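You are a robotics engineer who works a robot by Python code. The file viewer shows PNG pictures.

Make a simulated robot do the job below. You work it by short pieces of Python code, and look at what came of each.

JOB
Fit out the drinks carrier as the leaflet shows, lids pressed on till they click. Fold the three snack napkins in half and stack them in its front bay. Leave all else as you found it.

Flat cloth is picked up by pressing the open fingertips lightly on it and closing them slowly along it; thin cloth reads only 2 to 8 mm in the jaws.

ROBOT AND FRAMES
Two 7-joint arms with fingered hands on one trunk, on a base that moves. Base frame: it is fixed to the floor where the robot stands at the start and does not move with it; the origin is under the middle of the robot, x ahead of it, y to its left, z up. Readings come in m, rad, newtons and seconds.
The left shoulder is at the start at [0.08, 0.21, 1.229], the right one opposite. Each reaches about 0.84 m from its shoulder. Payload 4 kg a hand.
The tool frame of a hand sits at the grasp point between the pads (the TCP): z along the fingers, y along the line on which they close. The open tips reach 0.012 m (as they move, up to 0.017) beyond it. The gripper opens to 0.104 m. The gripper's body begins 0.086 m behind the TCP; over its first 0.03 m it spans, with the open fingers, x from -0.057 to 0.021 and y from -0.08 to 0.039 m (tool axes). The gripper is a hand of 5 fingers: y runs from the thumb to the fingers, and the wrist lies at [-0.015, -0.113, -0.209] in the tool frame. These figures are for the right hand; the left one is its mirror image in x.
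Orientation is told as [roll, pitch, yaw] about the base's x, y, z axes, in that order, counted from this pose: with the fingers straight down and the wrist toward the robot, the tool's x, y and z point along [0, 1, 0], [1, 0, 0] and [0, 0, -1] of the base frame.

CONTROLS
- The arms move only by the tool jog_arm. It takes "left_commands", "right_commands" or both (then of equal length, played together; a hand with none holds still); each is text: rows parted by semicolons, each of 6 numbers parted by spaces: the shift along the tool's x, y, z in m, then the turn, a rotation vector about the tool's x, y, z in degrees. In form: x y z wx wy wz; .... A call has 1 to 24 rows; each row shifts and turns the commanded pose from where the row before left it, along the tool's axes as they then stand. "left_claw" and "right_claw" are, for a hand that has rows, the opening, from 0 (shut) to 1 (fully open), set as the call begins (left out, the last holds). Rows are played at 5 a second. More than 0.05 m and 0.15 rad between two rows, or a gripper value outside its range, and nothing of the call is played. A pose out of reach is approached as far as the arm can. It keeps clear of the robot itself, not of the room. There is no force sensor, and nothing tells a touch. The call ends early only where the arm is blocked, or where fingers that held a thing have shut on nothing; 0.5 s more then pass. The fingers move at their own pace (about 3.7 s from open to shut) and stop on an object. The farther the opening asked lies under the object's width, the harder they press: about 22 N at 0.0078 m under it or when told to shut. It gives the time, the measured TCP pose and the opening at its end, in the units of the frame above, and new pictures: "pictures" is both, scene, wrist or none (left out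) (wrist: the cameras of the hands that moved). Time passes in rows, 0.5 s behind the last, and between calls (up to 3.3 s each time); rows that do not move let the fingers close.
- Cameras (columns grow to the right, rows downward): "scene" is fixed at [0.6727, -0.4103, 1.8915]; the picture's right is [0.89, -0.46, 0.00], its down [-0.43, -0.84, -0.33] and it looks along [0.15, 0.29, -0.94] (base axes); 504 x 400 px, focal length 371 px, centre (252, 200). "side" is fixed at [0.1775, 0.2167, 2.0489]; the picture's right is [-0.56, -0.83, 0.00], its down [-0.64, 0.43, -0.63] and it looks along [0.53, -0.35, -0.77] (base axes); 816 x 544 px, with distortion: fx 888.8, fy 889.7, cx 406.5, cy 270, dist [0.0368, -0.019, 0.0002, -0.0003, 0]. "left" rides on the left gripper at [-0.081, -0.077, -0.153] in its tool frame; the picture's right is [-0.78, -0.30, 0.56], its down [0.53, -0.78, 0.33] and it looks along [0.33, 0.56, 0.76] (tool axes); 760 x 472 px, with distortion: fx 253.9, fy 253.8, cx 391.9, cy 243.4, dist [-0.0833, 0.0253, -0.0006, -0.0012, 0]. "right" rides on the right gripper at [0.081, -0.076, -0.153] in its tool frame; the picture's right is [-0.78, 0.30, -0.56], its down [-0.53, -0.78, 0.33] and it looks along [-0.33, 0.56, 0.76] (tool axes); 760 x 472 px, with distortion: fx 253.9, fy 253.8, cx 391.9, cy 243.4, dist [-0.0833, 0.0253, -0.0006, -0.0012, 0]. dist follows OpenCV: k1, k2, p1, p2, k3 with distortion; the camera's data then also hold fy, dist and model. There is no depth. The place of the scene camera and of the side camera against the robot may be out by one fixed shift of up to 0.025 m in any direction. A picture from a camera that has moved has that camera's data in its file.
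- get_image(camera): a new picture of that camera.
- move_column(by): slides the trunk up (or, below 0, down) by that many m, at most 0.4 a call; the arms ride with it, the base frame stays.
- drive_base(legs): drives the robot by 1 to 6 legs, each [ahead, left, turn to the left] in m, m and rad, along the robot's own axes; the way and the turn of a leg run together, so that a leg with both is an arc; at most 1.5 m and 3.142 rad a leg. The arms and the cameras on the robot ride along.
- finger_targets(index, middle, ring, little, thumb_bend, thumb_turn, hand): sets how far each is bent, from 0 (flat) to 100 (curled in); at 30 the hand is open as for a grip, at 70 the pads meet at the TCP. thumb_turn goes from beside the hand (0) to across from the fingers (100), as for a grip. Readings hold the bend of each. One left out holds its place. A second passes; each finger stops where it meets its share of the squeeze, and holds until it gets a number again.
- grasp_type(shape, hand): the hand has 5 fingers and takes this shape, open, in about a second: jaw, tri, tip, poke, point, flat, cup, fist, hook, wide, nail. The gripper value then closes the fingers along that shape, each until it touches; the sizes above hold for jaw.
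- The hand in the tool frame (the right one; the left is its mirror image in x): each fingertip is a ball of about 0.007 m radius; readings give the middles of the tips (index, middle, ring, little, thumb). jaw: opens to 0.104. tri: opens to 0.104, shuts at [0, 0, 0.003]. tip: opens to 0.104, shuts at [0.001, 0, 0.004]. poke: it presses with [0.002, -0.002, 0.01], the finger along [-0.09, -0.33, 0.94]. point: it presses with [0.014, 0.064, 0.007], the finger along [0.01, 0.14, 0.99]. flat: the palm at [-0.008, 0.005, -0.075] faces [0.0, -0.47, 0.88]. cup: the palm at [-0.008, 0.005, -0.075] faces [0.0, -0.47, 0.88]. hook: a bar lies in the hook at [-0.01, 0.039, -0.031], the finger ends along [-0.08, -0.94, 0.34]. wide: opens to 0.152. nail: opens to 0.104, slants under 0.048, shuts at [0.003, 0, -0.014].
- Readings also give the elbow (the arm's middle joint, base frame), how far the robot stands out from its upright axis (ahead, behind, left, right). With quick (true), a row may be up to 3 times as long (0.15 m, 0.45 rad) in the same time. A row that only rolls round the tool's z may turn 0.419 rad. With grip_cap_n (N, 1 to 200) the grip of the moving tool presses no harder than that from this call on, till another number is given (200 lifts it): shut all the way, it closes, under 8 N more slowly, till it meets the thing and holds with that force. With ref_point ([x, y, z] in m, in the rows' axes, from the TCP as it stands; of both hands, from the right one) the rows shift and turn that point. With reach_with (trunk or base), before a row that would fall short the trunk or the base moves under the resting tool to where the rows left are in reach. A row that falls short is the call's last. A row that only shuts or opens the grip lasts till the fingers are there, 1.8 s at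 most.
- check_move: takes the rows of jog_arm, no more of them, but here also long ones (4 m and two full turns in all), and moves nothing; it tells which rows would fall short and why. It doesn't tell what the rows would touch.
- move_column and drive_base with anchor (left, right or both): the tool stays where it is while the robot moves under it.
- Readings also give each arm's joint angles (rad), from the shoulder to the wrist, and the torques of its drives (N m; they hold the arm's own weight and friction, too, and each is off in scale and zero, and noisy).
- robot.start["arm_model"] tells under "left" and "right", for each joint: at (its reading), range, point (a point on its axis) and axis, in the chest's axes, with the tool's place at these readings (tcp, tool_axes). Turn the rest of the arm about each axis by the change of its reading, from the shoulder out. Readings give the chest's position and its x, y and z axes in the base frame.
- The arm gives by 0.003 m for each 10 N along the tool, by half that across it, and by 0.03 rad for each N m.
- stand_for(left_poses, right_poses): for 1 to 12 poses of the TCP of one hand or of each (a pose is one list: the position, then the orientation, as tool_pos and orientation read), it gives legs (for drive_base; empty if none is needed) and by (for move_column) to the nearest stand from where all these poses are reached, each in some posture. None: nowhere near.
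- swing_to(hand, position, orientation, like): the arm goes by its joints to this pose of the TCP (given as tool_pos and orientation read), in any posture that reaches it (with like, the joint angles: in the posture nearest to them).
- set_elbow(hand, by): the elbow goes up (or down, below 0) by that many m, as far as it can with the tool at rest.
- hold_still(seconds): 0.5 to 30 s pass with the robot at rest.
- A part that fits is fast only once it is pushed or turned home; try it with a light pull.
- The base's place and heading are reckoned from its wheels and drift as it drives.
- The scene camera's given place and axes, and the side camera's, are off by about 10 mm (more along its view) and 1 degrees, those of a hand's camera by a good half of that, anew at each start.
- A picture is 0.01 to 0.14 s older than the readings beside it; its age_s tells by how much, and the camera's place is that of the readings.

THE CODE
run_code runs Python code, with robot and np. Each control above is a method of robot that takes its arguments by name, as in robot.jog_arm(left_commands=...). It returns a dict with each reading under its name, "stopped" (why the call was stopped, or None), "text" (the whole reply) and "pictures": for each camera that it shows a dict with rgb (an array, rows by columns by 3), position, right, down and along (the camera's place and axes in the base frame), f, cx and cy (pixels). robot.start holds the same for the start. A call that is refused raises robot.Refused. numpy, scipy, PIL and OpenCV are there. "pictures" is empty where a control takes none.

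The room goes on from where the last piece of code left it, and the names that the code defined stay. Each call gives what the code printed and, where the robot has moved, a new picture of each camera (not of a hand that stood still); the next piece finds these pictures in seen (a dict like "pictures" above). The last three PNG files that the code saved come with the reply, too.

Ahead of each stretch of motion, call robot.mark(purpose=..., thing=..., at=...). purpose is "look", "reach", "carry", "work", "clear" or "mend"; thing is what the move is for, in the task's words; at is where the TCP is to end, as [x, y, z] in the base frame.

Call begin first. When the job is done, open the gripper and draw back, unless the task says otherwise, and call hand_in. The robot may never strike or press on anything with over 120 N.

Request:
begin()

```text
The code runs in /workdir/runs/start0.
time_s: 0.0
left_tool_pos: [0.5731, 0.0968, 0.9911]
left_orientation: [0.002, 0.002, 0.0]
left_grip_width: 0.1036
left_shape: jaw
left_bend: [30.0, 30.0, 30.0, 30.0, 30.0, 97.0]
left_fingertips: [[-0.0055, 0.0574, 0.0034], [0.0106, 0.0588, 0.0042], [0.0282, 0.0598, -0.0001], [0.0428, 0.0571, -0.0188], [0.0002, -0.0585, 0.0022]]
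left_joint angles: [-0.178, 0.705, -0.105, 1.597, -0.099, -1.674, 0.237]
left_joint torques: [-1.25, 12.47, -0.52, 5.8, -0.11, 0.84, -0.18]
left_elbow: [0.257, 0.18, 0.987]
right_tool_pos: [0.4852, -0.3799, 0.9759]
right_orientation: [0.003, 0.004, -0.002]
right_grip_width: 0.1036
right_shape: jaw
right_bend: [30.0, 30.0, 30.0, 30.0, 30.0, 97.0]
right_fingertips: [[0.0064, 0.0578, 0.003], [-0.0114, 0.0592, 0.0038], [-0.0284, 0.0584, -0.0007], [-0.0428, 0.0569, -0.0189], [0.0008, -0.059, 0.0019]]
right_joint angles: [0.339, 0.576, 0.295, 1.784, 0.209, -1.798, -0.524]
right_joint torques: [-0.52, 10.58, -0.68, 4.43, 0.3, 0.75, 0.08]
right_elbow: [0.2209, -0.253, 0.967]
trunk travel left (down, up): [-0.604, 0.236]
robot x, y, heading: [-0.0026, 0.0005, 0.0]
stands out: [0.65, 0.27, 0.28, 0.44]
chest position: [0.0033, -0.0008, 1.2286]
chest axes: [[1.0, 0.0, -0.0027], [0.0, 1.0, 0.0007], [0.0027, -0.0007, 1.0]]
at 0 s; pictures: scene, right, left, side
```

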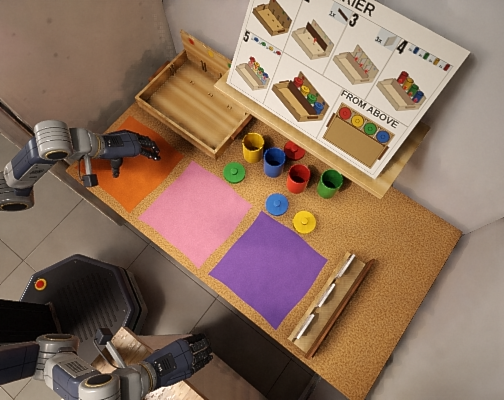

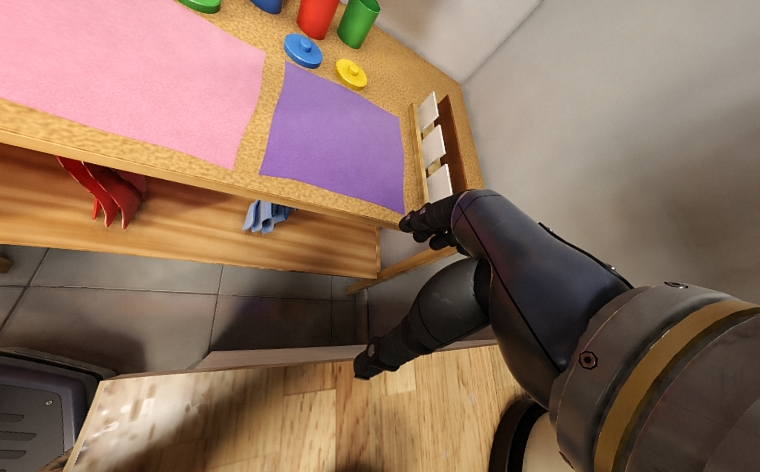

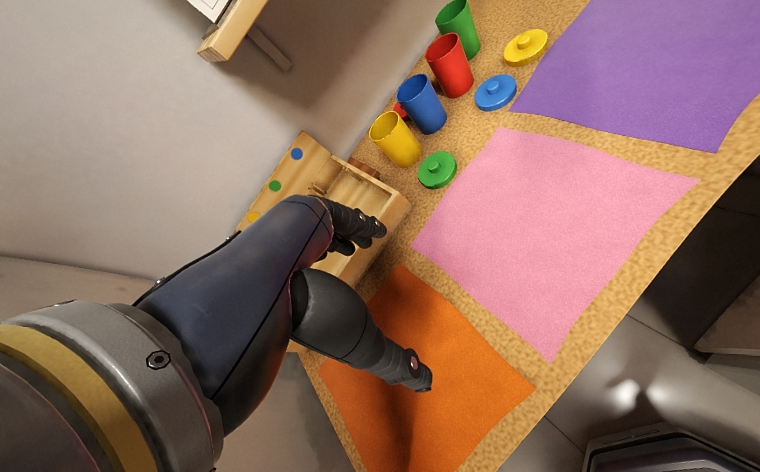

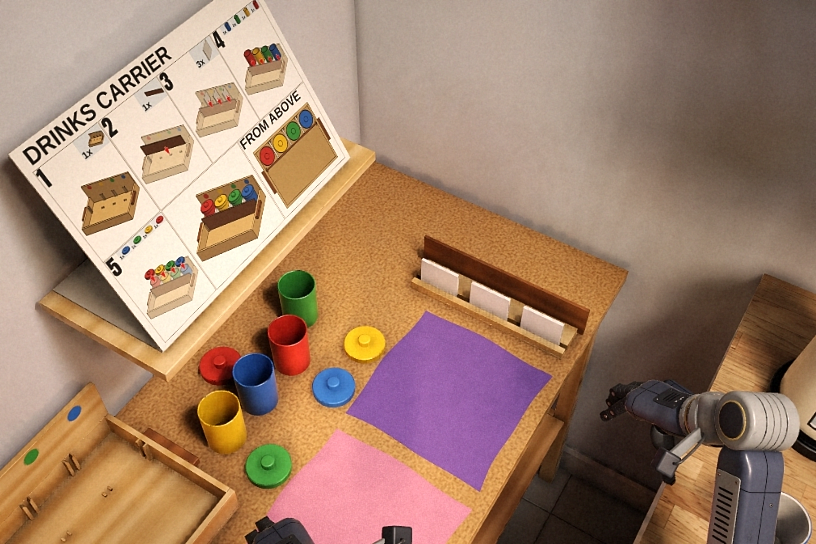

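```python
import numpy as np, cv2, json
from PIL import Image
S=robot.start
print({k:(v if k not in('pictures','text','arm_model') else '') for k,v in S.items()})
print(S['arm_model'])
for k,p in S['pictures'].items():
    print(k,{a:(b if a!='rgb' else b.shape) for a,b in p.items()})
    Image.fromarray(p['rgb']).save(f'start_{k}.png')
def crop(img,x0,y0,x1,y1,s,name):
    im=Image.fromarray(img[y0:y1,x0:x1]).resize((int((x1-x0)*s),int((y1-y0)*s)),Image.LANCZOS); im.save(name)
P=S['pictures']
crop(P['side']['rgb'],0,0,380,370,4,'a.png')
crop(P['scene']['rgb'],210,0,490,200,5,'b.png')
crop(P['scene']['rgb'],40,20,420,400,3.5,'c.png')
```

```text
{'stopped': None, 'text': '', 'time_s': 0.0, 'left_tool_pos': [0.5731, 0.0968, 0.9911], 'left_orientation': [0.002, 0.002, 0.0], 'left_grip_width': 0.1036, 'left_shape': 'jaw', 'left_bend': [30.0, 30.0, 30.0, 30.0, 30.0, 97.0], 'left_fingertips': [[-0.0055, 0.0574, 0.0034], [0.0106, 0.0588, 0.0042], [0.0282, 0.0598, -0.0001], [0.0428, 0.0571, -0.0188], [0.0002, -0.0585, 0.0022]], 'left_joint angles': [-0.178, 0.705, -0.105, 1.597, -0.099, -1.674, 0.237], 'left_joint torques': [-1.25, 12.47, -0.52, 5.8, -0.11, 0.84, -0.18], 'left_elbow': [0.257, 0.18, 0.987], 'right_tool_pos': [0.4852, -0.3799, 0.9759], 'right_orientation': [0.003, 0.004, -0.002], 'right_grip_width': 0.1036, 'right_shape': 'jaw', 'right_bend': [30.0, 30.0, 30.0, 30.0, 30.0, 97.0], 'right_fingertips': [[0.0064, 0.0578, 0.003], [-0.0114, 0.0592, 0.0038], [-0.0284, 0.0584, -0.0007], [-0.0428, 0.0569, -0.0189], [0.0008, -0.059, 0.0019]], 'right_joint angles': [0.339, 0.576, 0.295, 1.784, 0.209, -1.798, -0.524], 'right_joint torques': [-0.52, 10.58, -0.68, 4.43, 0.3, 0.75, 0.08], 'right_elbow': [0.2209, -0.253, 0.967], 'trunk travel left (down, up)': [-0.604, 0.236],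 'robot x, y, heading': [-0.0026, 0.0005, 0.0], 'stands out': [0.65, 0.27, 0.28, 0.44], 'chest position': [0.0033, -0.0008, 1.2286], 'chest axes': [[1.0, 0.0, -0.0027], [0.0, 1.0, 0.0007], [0.0027, -0.0007, 1.0]], 'pictures': '', 'arm_model': ''}
{'left': {'at': [-0.17785, 0.70564, -0.10542, 1.5968, -0.10001, -1.6736, 0.23789], 'range': [[-1.8675, 1.8675], [-1.15192, 2.16421], [-2.56563, 2.56563], [0.03491, 2.56563], [-2.86234, 2.86234], [-2.00713, 2.00713], [-3.00197, 3.00197]], 'point': [[0.0765, 0.2109, 0.0702], [0.0767, 0.2108, 0.0002], [0.1343, 0.2005, -0.0682], [0.2543, 0.181, -0.2406], [0.3091, 0.161, -0.1618], [0.4535, 0.1133, -0.0258], [0.4958, 0.1133, -0.0815]], 'axis': [[-0.0027, 0.0007, 1.0], [-0.1768, -0.9842, 0.0002], [-0.6403, 0.1152, 0.7594], [-0.2545, -0.9647, -0.0683], [-0.7078, 0.2339, -0.6666], [-0.1874, -0.972, -0.1421], [-0.6049, 0.0002, 0.7963]], 'slides': [False, False, False, False, False, False, False], 'tcp': [0.5677, 0.0982, -0.2346], 'tool_axes': [[-0.0003, 1.0, -0.0005], [1.0, 0.0003, 0.0039], [0.0039, -0.0005, -1.0]]}, 'right': {'at': [0.33772, 0.57578, 0.29548, 1.78373, 0.21031, -1.79839, -0.52342], 'range': [[-1.8675, 1.8675], [-1.15192, 2.16421], [-2.56563, 2.56563], [0.03491, 2.56563], [-2.86234, 2.86234], [-2.00713, 2.00713], [-3.00197, 3.00197]], 'point': [[0.0765, -0.2091, 0.0704], [0.0767, -0.2092, 0.0004], [0.1231, -0.2254, -0.0749], [0.2183, -0.2526, -0.2612], [0.2568, -0.2938, -0.181], [0.366, -0.3938, -0.0406], [0.4083, -0.3938, -0.0964]], 'axis': [[0.0027, -0.0007, -1.0], [-0.3313, -0.9435, -0.0002], [0.5159, -0.181, -0.8373], [-0.547, -0.8218, -0.1595], [0.5353, -0.4898, 0.6881], [-0.4007, -0.8644, -0.3037], [0.6036, 0.0003, -0.7973]], 'slides': [False, False, False, False, False, False, False], 'tcp': [0.48, -0.3786, -0.2496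], 'tool_axes': [[0.0025, 1.0, 0.0023], [1.0, -0.0025, 0.0022], [0.0022, 0.0023, -1.0]]}}
scene {'position': array([ 0.6727, -0.4103,  1.8915]), 'right': array([ 0.8887, -0.4585,  0.    ]), 'down': array([-0.4328, -0.8387, -0.3306]), 'along': array([ 0.1516,  0.2938, -0.9438]), 'f': 371.3, 'cx': 252.0, 'cy': 200.0, 'age_s': 0.104, 'rgb': (400, 504, 3)}
right {'position': array([ 0.4084, -0.2991,  1.1291]), 'right': array([ 0.2971, -0.7794,  0.5516]), 'down': array([-0.7785, -0.5322, -0.3325]), 'along': array([ 0.5527, -0.3306, -0.7649]), 'f': 253.9, 'cx': 391.9, 'cy': 243.4, 'fy': 253.8, 'dist': array([-0.0833,  0.0253, -0.0006, -0.0012,  0.    ]), 'model': 'radial', 'age_s': 0.027, 'rgb': (472, 760, 3)}
left {'position': array([0.4968, 0.0153, 1.1436]), 'right': array([-0.296 , -0.7752, -0.558 ]), 'down': array([-0.7783,  0.5344, -0.3297]), 'along': array([ 0.5537,  0.3367, -0.7615]), 'f': 253.9, 'cx': 391.9, 'cy': 243.4, 'fy': 253.8, 'dist': array([-0.0833,  0.0253, -0.0006, -0.0012,  0.    ]), 'model': 'radial', 'age_s': 0.02, 'rgb': (472, 760, 3)}
side {'position': array([0.1775, 0.2167, 2.0489]), 'right': array([-0.5578, -0.83  ,  0.    ]), 'down': array([-0.6414,  0.4311, -0.6346]), 'along': array([ 0.5267, -0.354 , -0.7728]), 'f': 888.8, 'cx': 406.5, 'cy': 270.0, 'fy': 889.7, 'dist': array([ 0.0368, -0.019 ,  0.0002, -0.0003,  0.    ]), 'model': 'radial', 'age_s': 0.069, 'rgb': (544, 816, 3)}
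at 0 s; pictures: a.png, b.png, c.png
```

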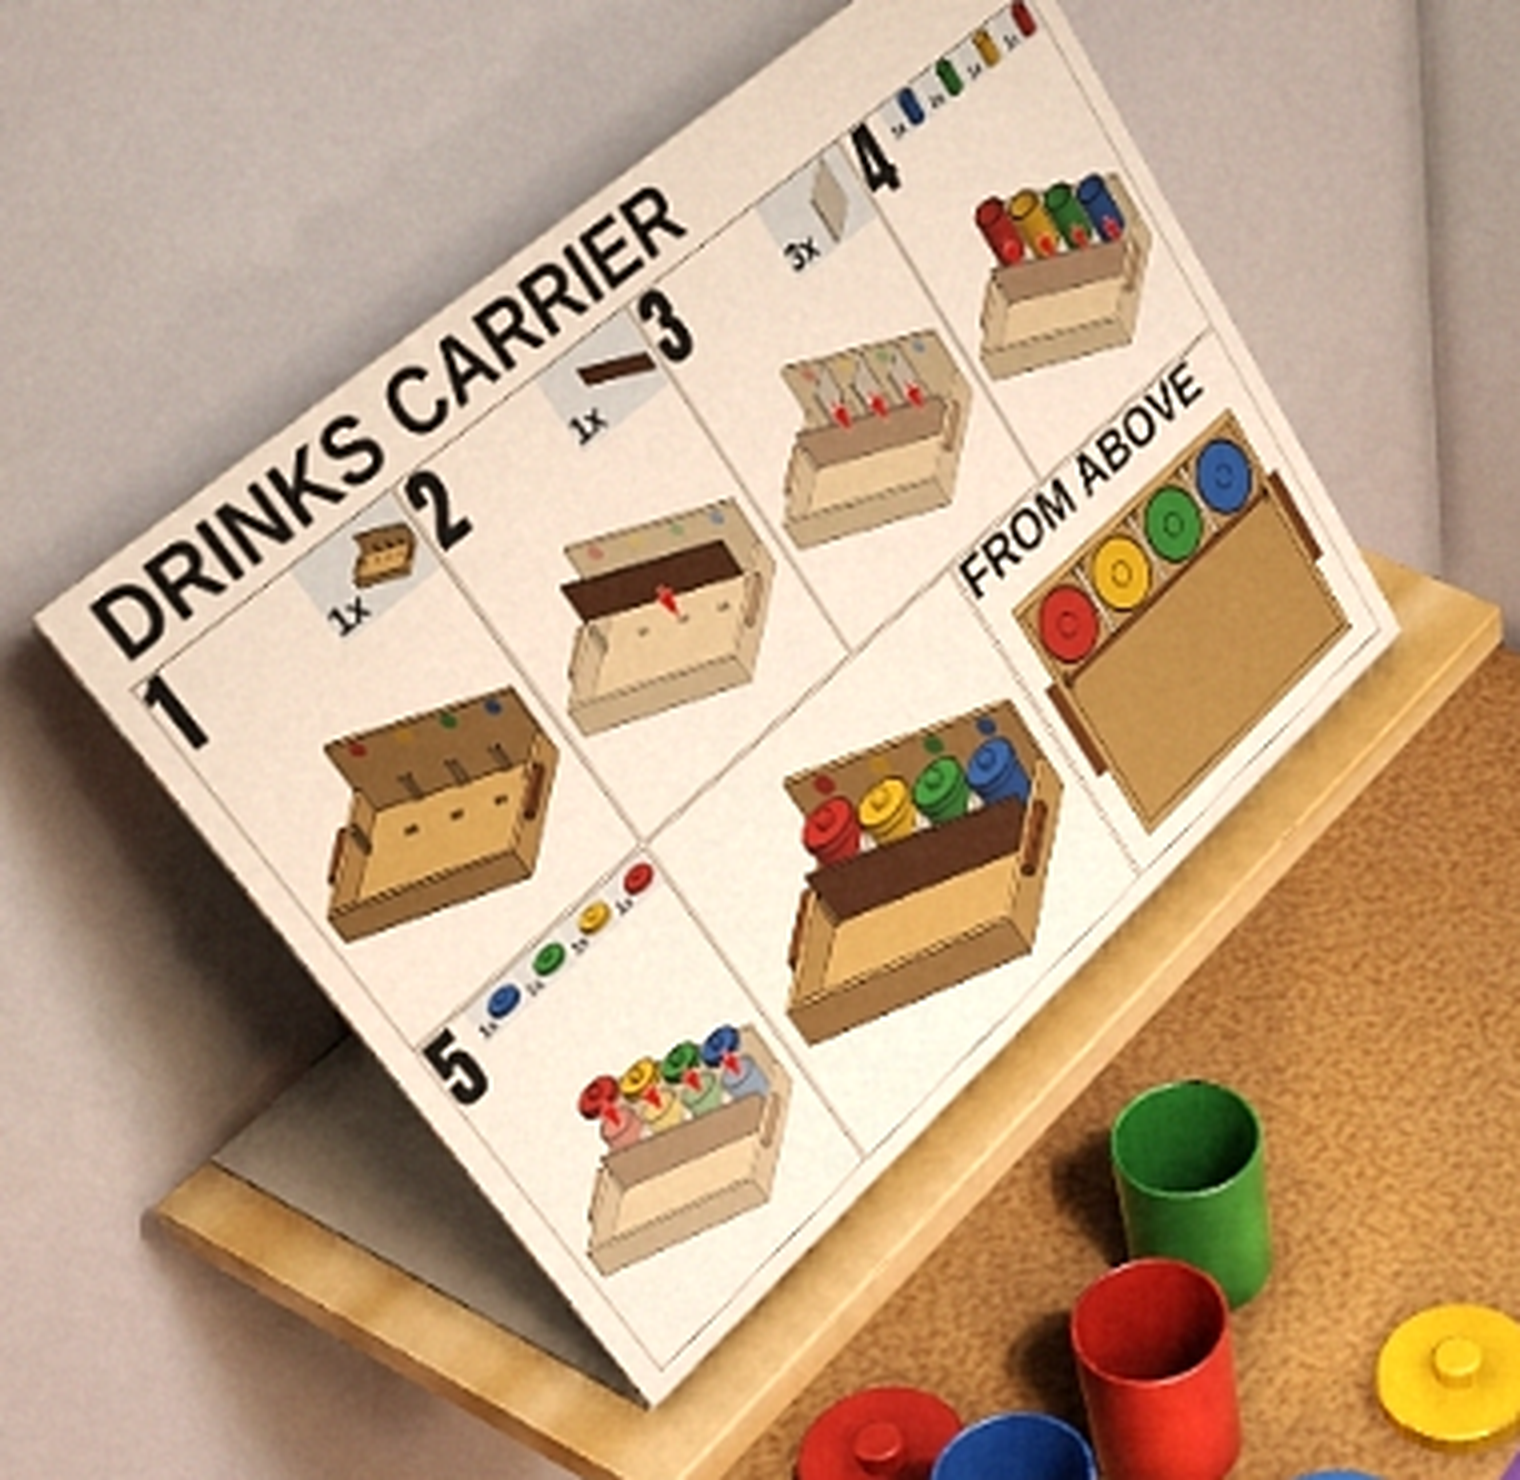

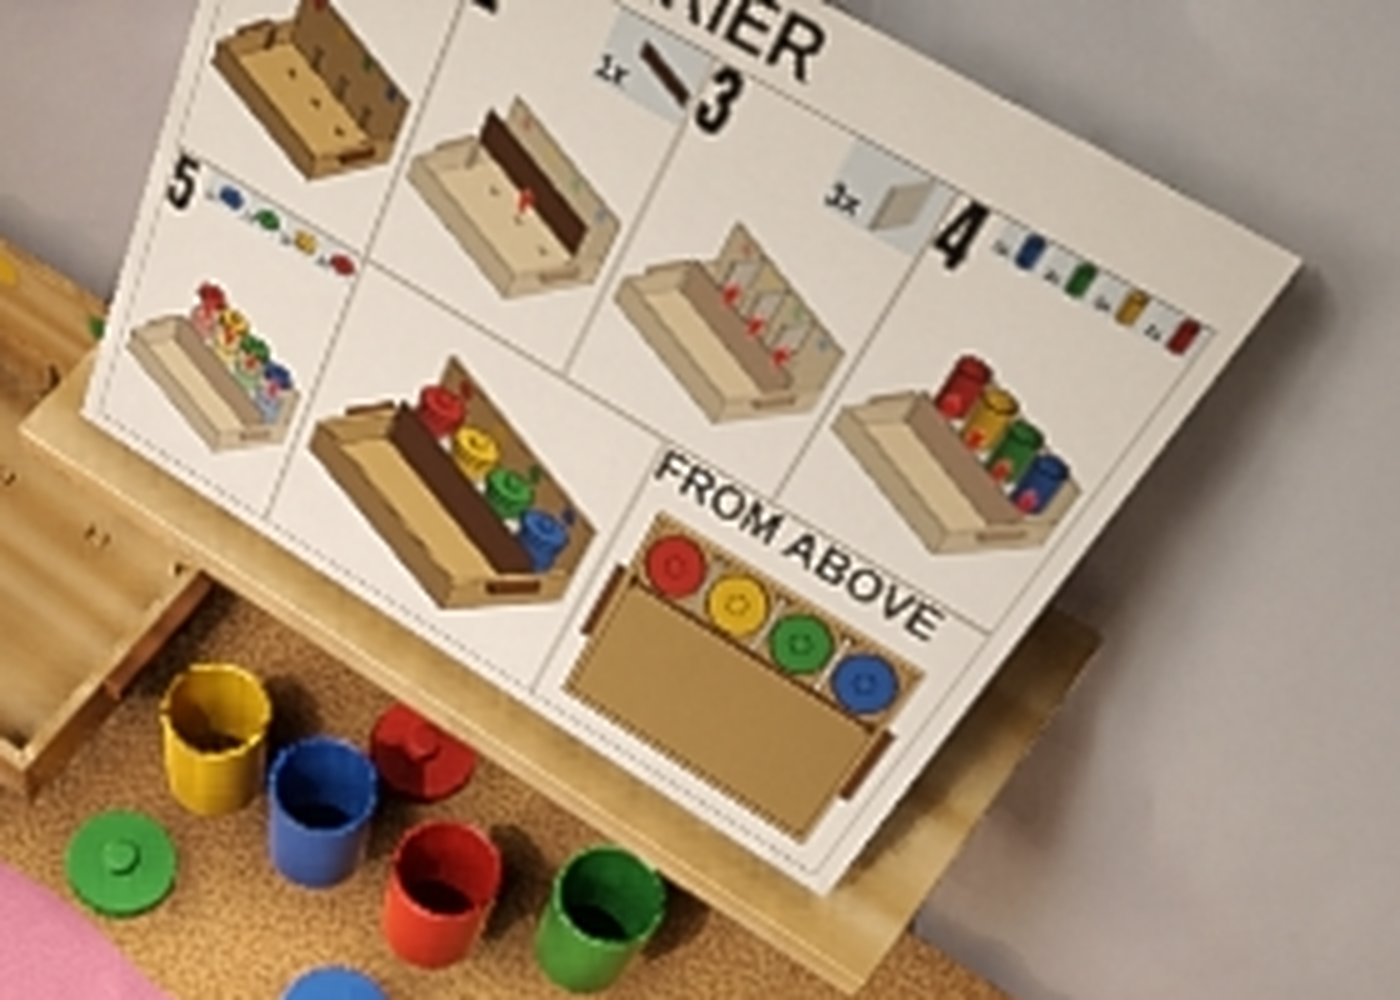

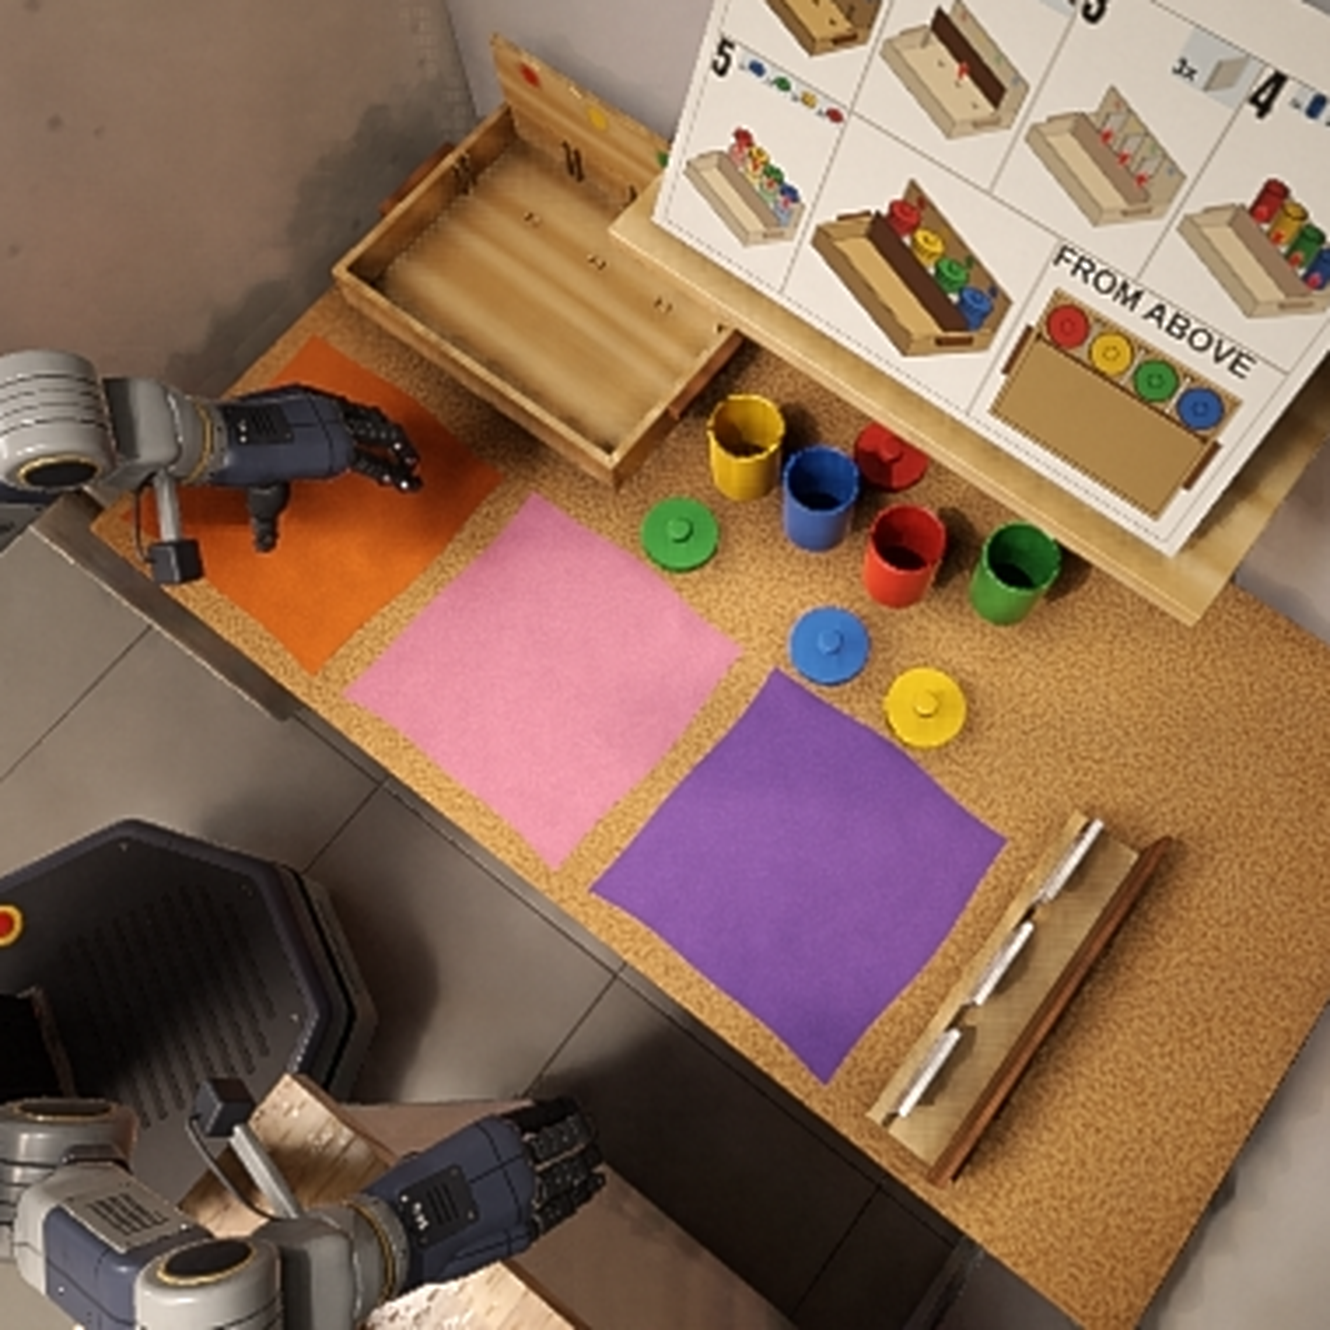

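```python
crop(P['side']['rgb'],0,330,330,544,4.5,'a.png')
crop(P['side']['rgb'],320,200,660,520,4.5,'b.png')
crop(P['left']['rgb'],200,0,600,330,4,'c.png')
```

```text
at 0 s; pictures: a.png, b.png, c.png
```

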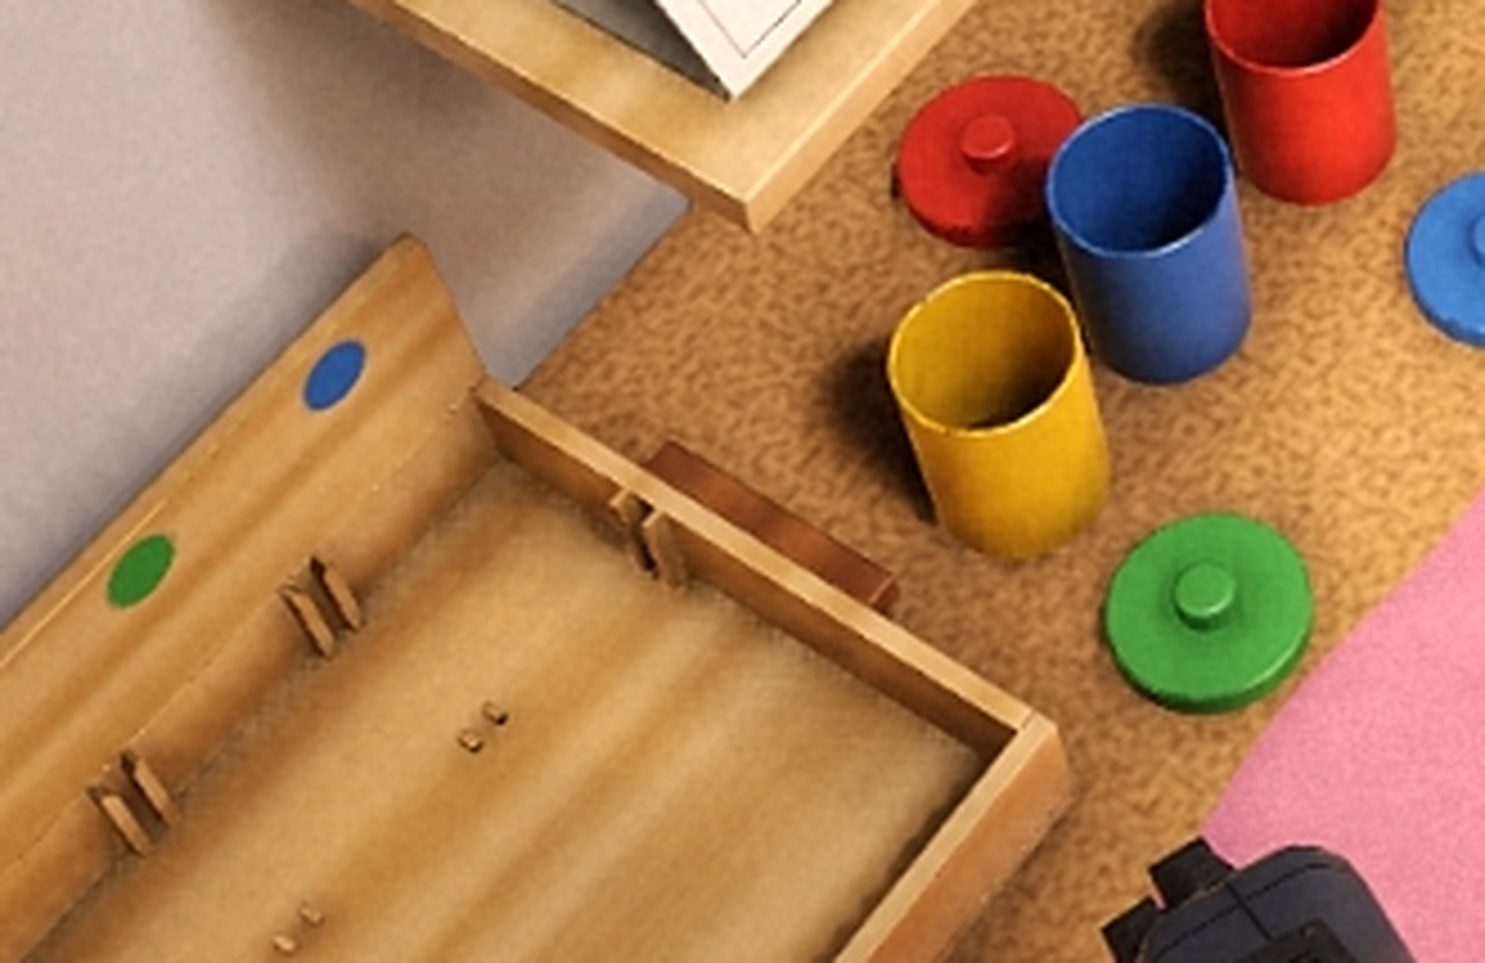

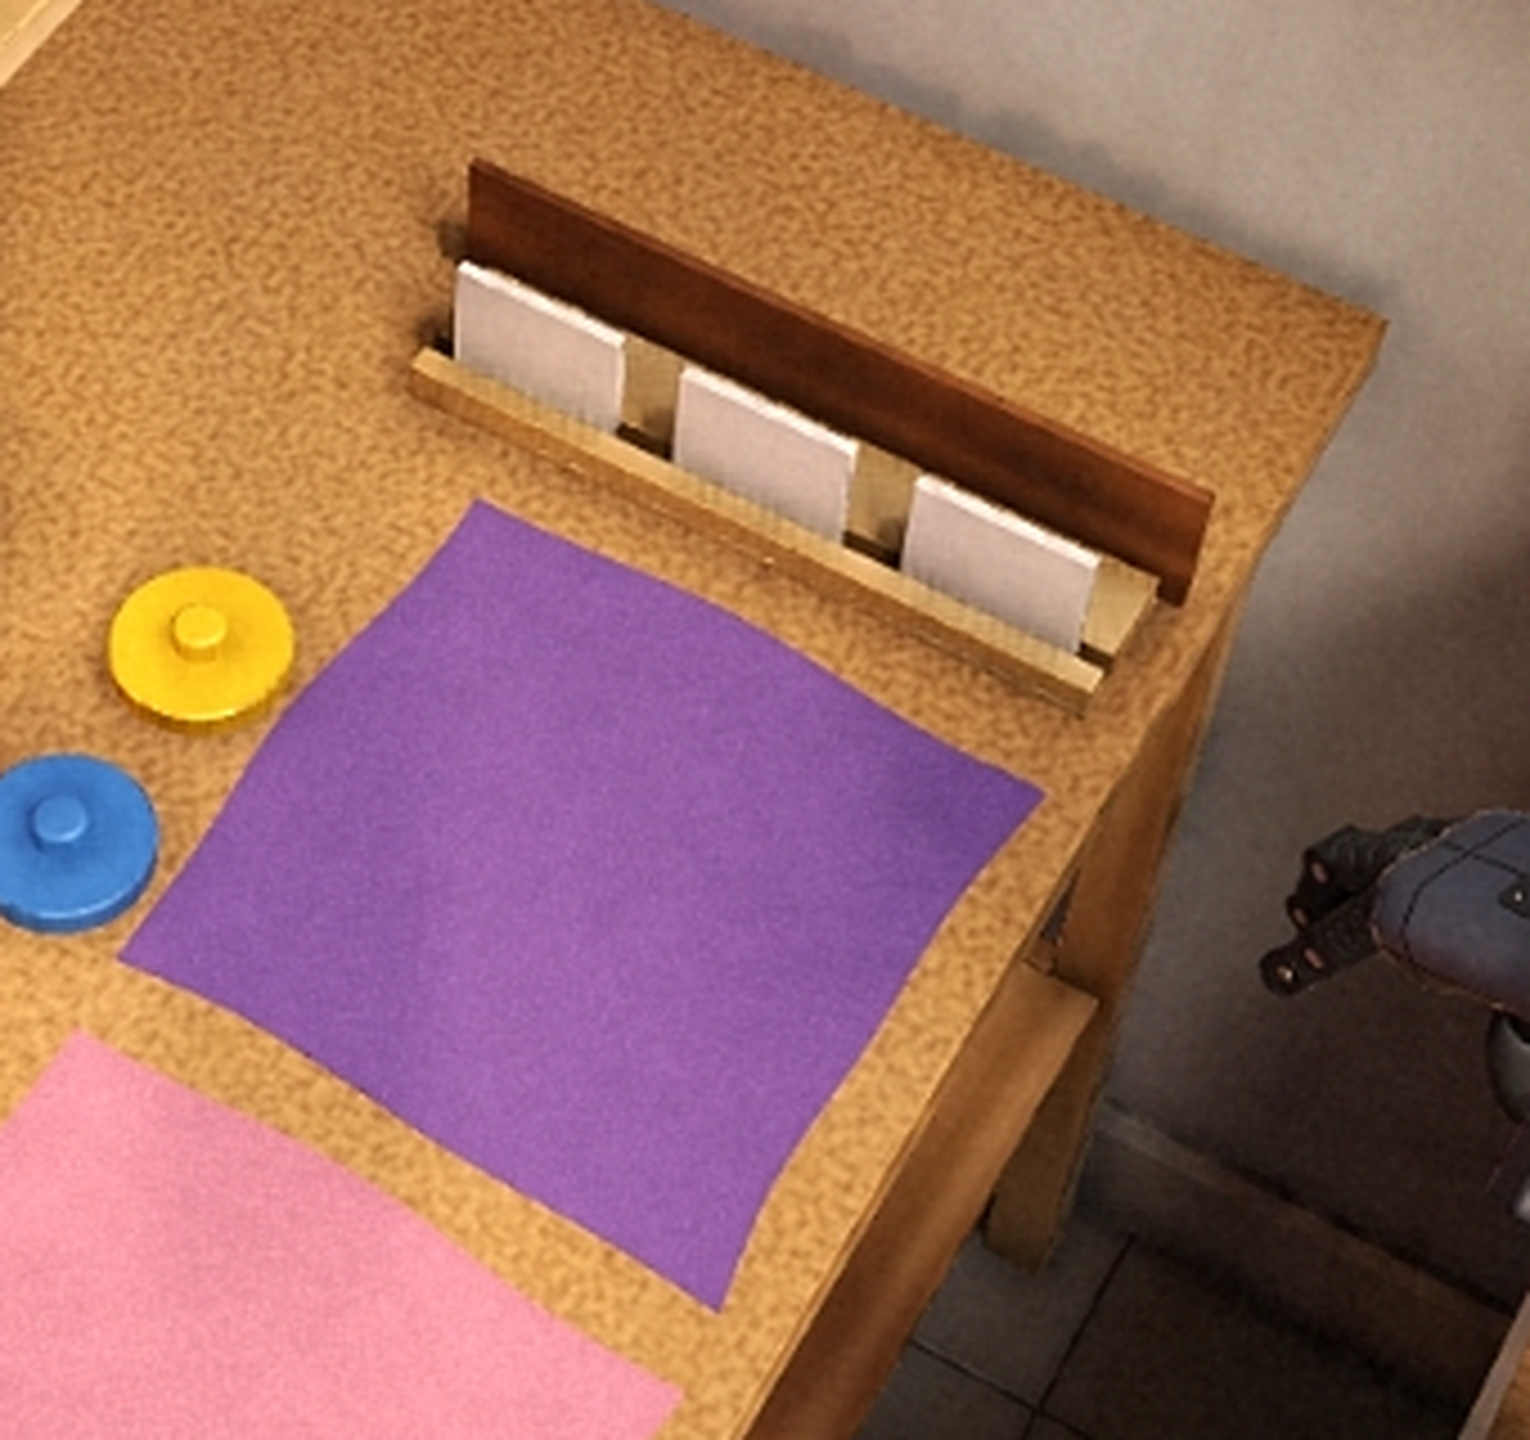

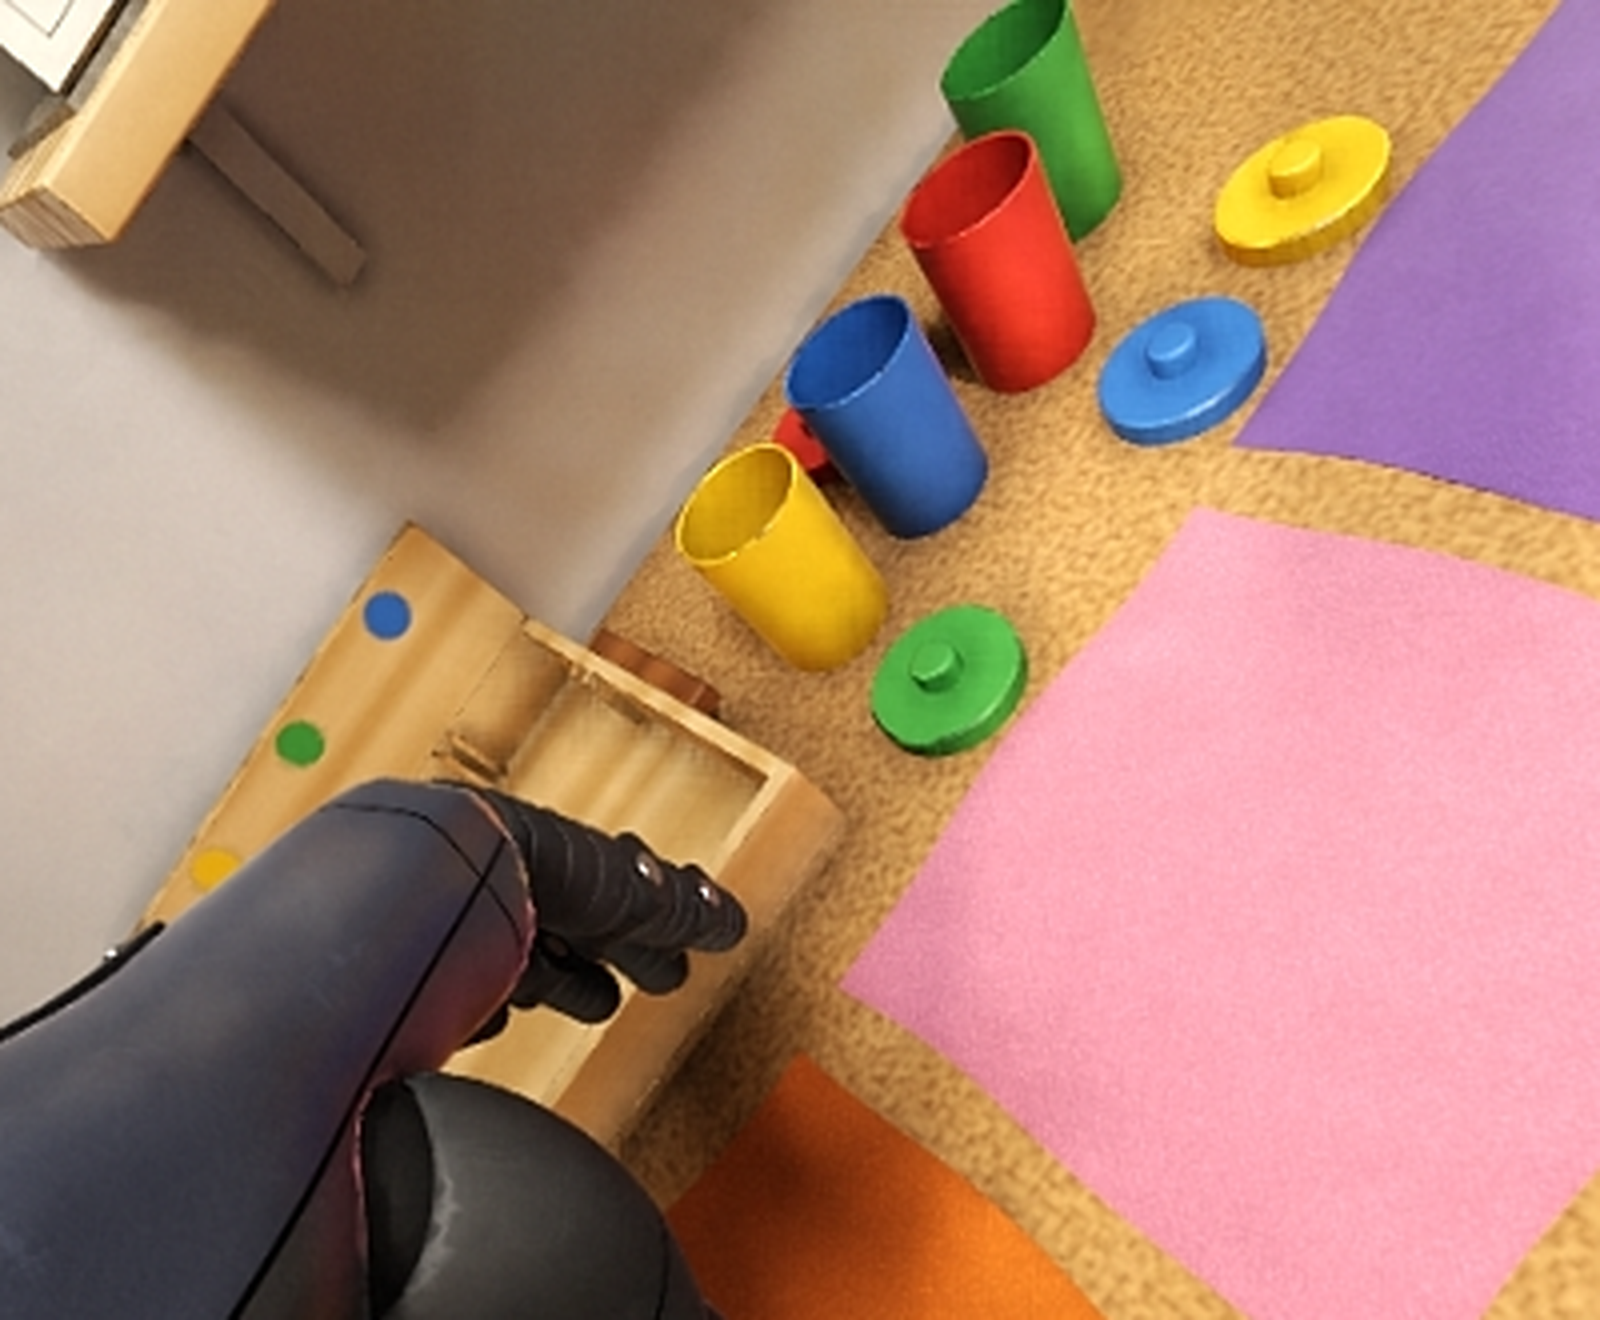

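```python
from scipy.spatial.transform import Rotation as Rot
from scipy.optimize import least_squares
from PIL import ImageDraw
class Cam:
    def __init__(s,p):
        s.rgb=p['rgb']; s.pos=np.array(p['position'],float)
        R=np.array([p['right'],p['down'],p['along']],float).T
        U,_,Vt=np.linalg.svd(R); s.R=U@Vt
        s.K=np.array([[p['f'],0,p['cx']],[0,p.get('fy',p['f']),p['cy']],[0,0,1]],float)
        s.d=np.array(p.get('dist',np.zeros(5)),float)
    def copy(s):
        import copy; return copy.copy(s)
    def proj(s,X):
        X=np.atleast_2d(np.array(X,float)); c=(X-s.pos)@s.R
        x=c[:,0]/c[:,2]; y=c[:,1]/c[:,2]; r2=x*x+y*y; k1,k2,p1,p2,k3=s.d
        f=1+k1*r2+k2*r2**2+k3*r2**3
        xd=x*f+2*p1*x*y+p2*(r2+2*x*x); yd=y*f+p1*(r2+2*y*y)+2*p2*x*y
        return np.stack([s.K[0,0]*xd+s.K[0,2],s.K[1,1]*yd+s.K[1,2]],1)
    def ray(s,uv):
        uv=np.atleast_2d(np.array(uv,float))
        xd=(uv[:,0]-s.K[0,2])/s.K[0,0]; yd=(uv[:,1]-s.K[1,2])/s.K[1,1]
        x,y=xd.copy(),yd.copy(); k1,k2,p1,p2,k3=s.d
        for i in range(40):
            r2=x*x+y*y; f=1+k1*r2+k2*r2**2+k3*r2**3
            x,y=(xd-2*p1*x*y-p2*(r2+2*x*x))/f,(yd-p1*(r2+2*y*y)-2*p2*x*y)/f
        d=np.stack([x,y,np.ones_like(x)],1)@s.R.T
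        return d/np.linalg.norm(d,axis=1,keepdims=True)
    def onz(s,uv,z):
        d=s.ray(uv); return s.pos+d*((z-s.pos[2])/d[:,2])[:,None]
def tri(obs):
    A=np.zeros((3,3));b=np.zeros(3)
    for c,uv in obs:
        d=c.ray(uv)[0]; M=np.eye(3)-np.outer(d,d); A+=M; b+=M@c.pos
    X=np.linalg.solve(A,b)
    r=least_squares(lambda X:np.concatenate([c.proj(X)[0]-uv for c,uv in obs]),X)
    return r.x,np.round(r.fun,1)
def patches(items,name,h=12,s=12,cols=5):
    n=len(items); rows=(n+cols-1)//cols; W=2*h*s
    out=Image.new('RGB',(cols*(W+4),rows*(W+4)))
    for i,(img,uv,lab) in enumerate(items):
        x0=int(round(uv[0]))-h; y0=int(round(uv[1]))-h
        im=Image.fromarray(img).crop((x0,y0,x0+2*h,y0+2*h)).resize((W,W),Image.BICUBIC)
        d=ImageDraw.Draw(im); cx=(uv[0]-x0)*s; cy=(uv[1]-y0)*s
        for a,b in(((-30,0),(-6,0)),((6,0),(30,0)),((0,-30),(0,-6)),((0,6),(0,30))): d.line([cx+a[0],cy+a[1],cx+b[0],cy+b[1]],fill=(0,255,255))
        d.text((3,3),f'{lab} {uv[0]:.1f},{uv[1]:.1f}',fill=(255,255,255),stroke_width=1,stroke_fill=(0,0,0))
        out.paste(im,((i%cols)*(W+4),(i//cols)*(W+4)))
    out.save(name)
C0={k:Cam(p) for k,p in P.items()}
pts={
'puA':dict(side=(346.2,413.3),scene=(262,210.9),left=(508,110.8),right=(286,61)),
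'puB':dict(side=(426.2,310.4),scene=(327.7,260.3),right=(400,118)),
'puC':dict(side=(552.2,376.4),scene=(276.3,330),right=(404,214)),
'puD':dict(side=(480.2,491.8),scene=(208.3,273.7),left=(717,153),right=(259,175)),
'piA':dict(scene=(192.6,160.6),left=(410.3,247)),
'piB':dict(side=(337.6,428.4),scene=(252.3,206),left=(499.5,126.5),right=(265,52)),
'piC':dict(side=(472,509),scene=(199,269),left=(699,179),right=(233,169)),
'piD':dict(scene=(138,218.5),left=(553,363)),
'orB':dict(scene=(183.7,156),left=(401,263.2)),
'orC':dict(scene=(129.7,213.2),left=(535,390)),
'kG':dict(side=(267.8,461),scene=(234.3,171),left=(433.6,165)),
'kB':dict(side=(333.6,381.5),scene=(277.2,203.2),left=(492.7,85.7),right=(306.5,43.5)),
'kY':dict(side=(364.6,338.8),scene=(304.7,221),left=(523.7,39),right=(354,67)),
'cFR':dict(side=(234.8,491.5),scene=(215.5,152.5),left=(397.5,191)),
}
for k,o in pts.items():
    X,r=tri([(C0[c],uv) for c,uv in o.items()]); print(k,np.round(X,4),r)
it=[(P[c]['rgb'],uv,k+' '+c) for k,o in pts.items() for c,uv in o.items()]
patches(it[:21],'a.png',h=10,s=11,cols=7); patches(it[21:],'b.png',h=10,s=11,cols=7)
```

```text
puA [ 0.8474 -0.1162  0.7916] [ 0.2 -4.6 -3.4  2.4 -2.4 -0.4 -3.3  2.6]
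puB [ 0.949  -0.3424  0.7913] [-0.7 -5.3 -3.3  2.9 -4.7  1. ]
puC [ 0.722  -0.4425  0.7839] [-1.1 -5.7 -3.5  2.3 -4.5  1.7]
puD [ 0.6109 -0.2169  0.7957] [ 4.2 -3.6 -5.6  4.2 -3.4 -2.9 -3.9  2.5]
piA [0.7404 0.1506 0.7674] [ 0.2  0.9 -0.5  0.1]
piB [ 0.828  -0.0882  0.7948] [ 0.1 -3.3 -3.4  2.1 -2.6 -0.9 -2.3  2.6]
piC [ 0.5957 -0.1892  0.7959] [ 3.8 -3.3 -5.   2.8 -3.5 -3.3 -3.9  3.2]
piD [0.4902 0.0402 0.7707] [-3.8  4.4 -1.4 -1.2]
orB [0.7211 0.179  0.7689] [ 0.3  0.9 -0.5  0.1]
orC [0.4698 0.0771 0.7516] [-3.9  4.2 -1.4 -1.3]
kG [0.8333 0.0351 0.8037] [-1.  -1.6 -1.6  2.8 -0.2  0.9]
kB [ 0.8966 -0.123   0.8149] [-0.1 -3.9 -3.2  2.7 -2.3 -0.9 -3.3  2.5]
kY [ 0.9389 -0.2104  0.8179] [ 0.3 -4.4 -4.3  3.  -2.7 -0.4 -2.8  2.4]
cFR [0.7992 0.1043 0.8399] [-2.1 -2.  -2.9  3.2  0.8  0.6]
at 0 s; pictures: a.png, b.png
```

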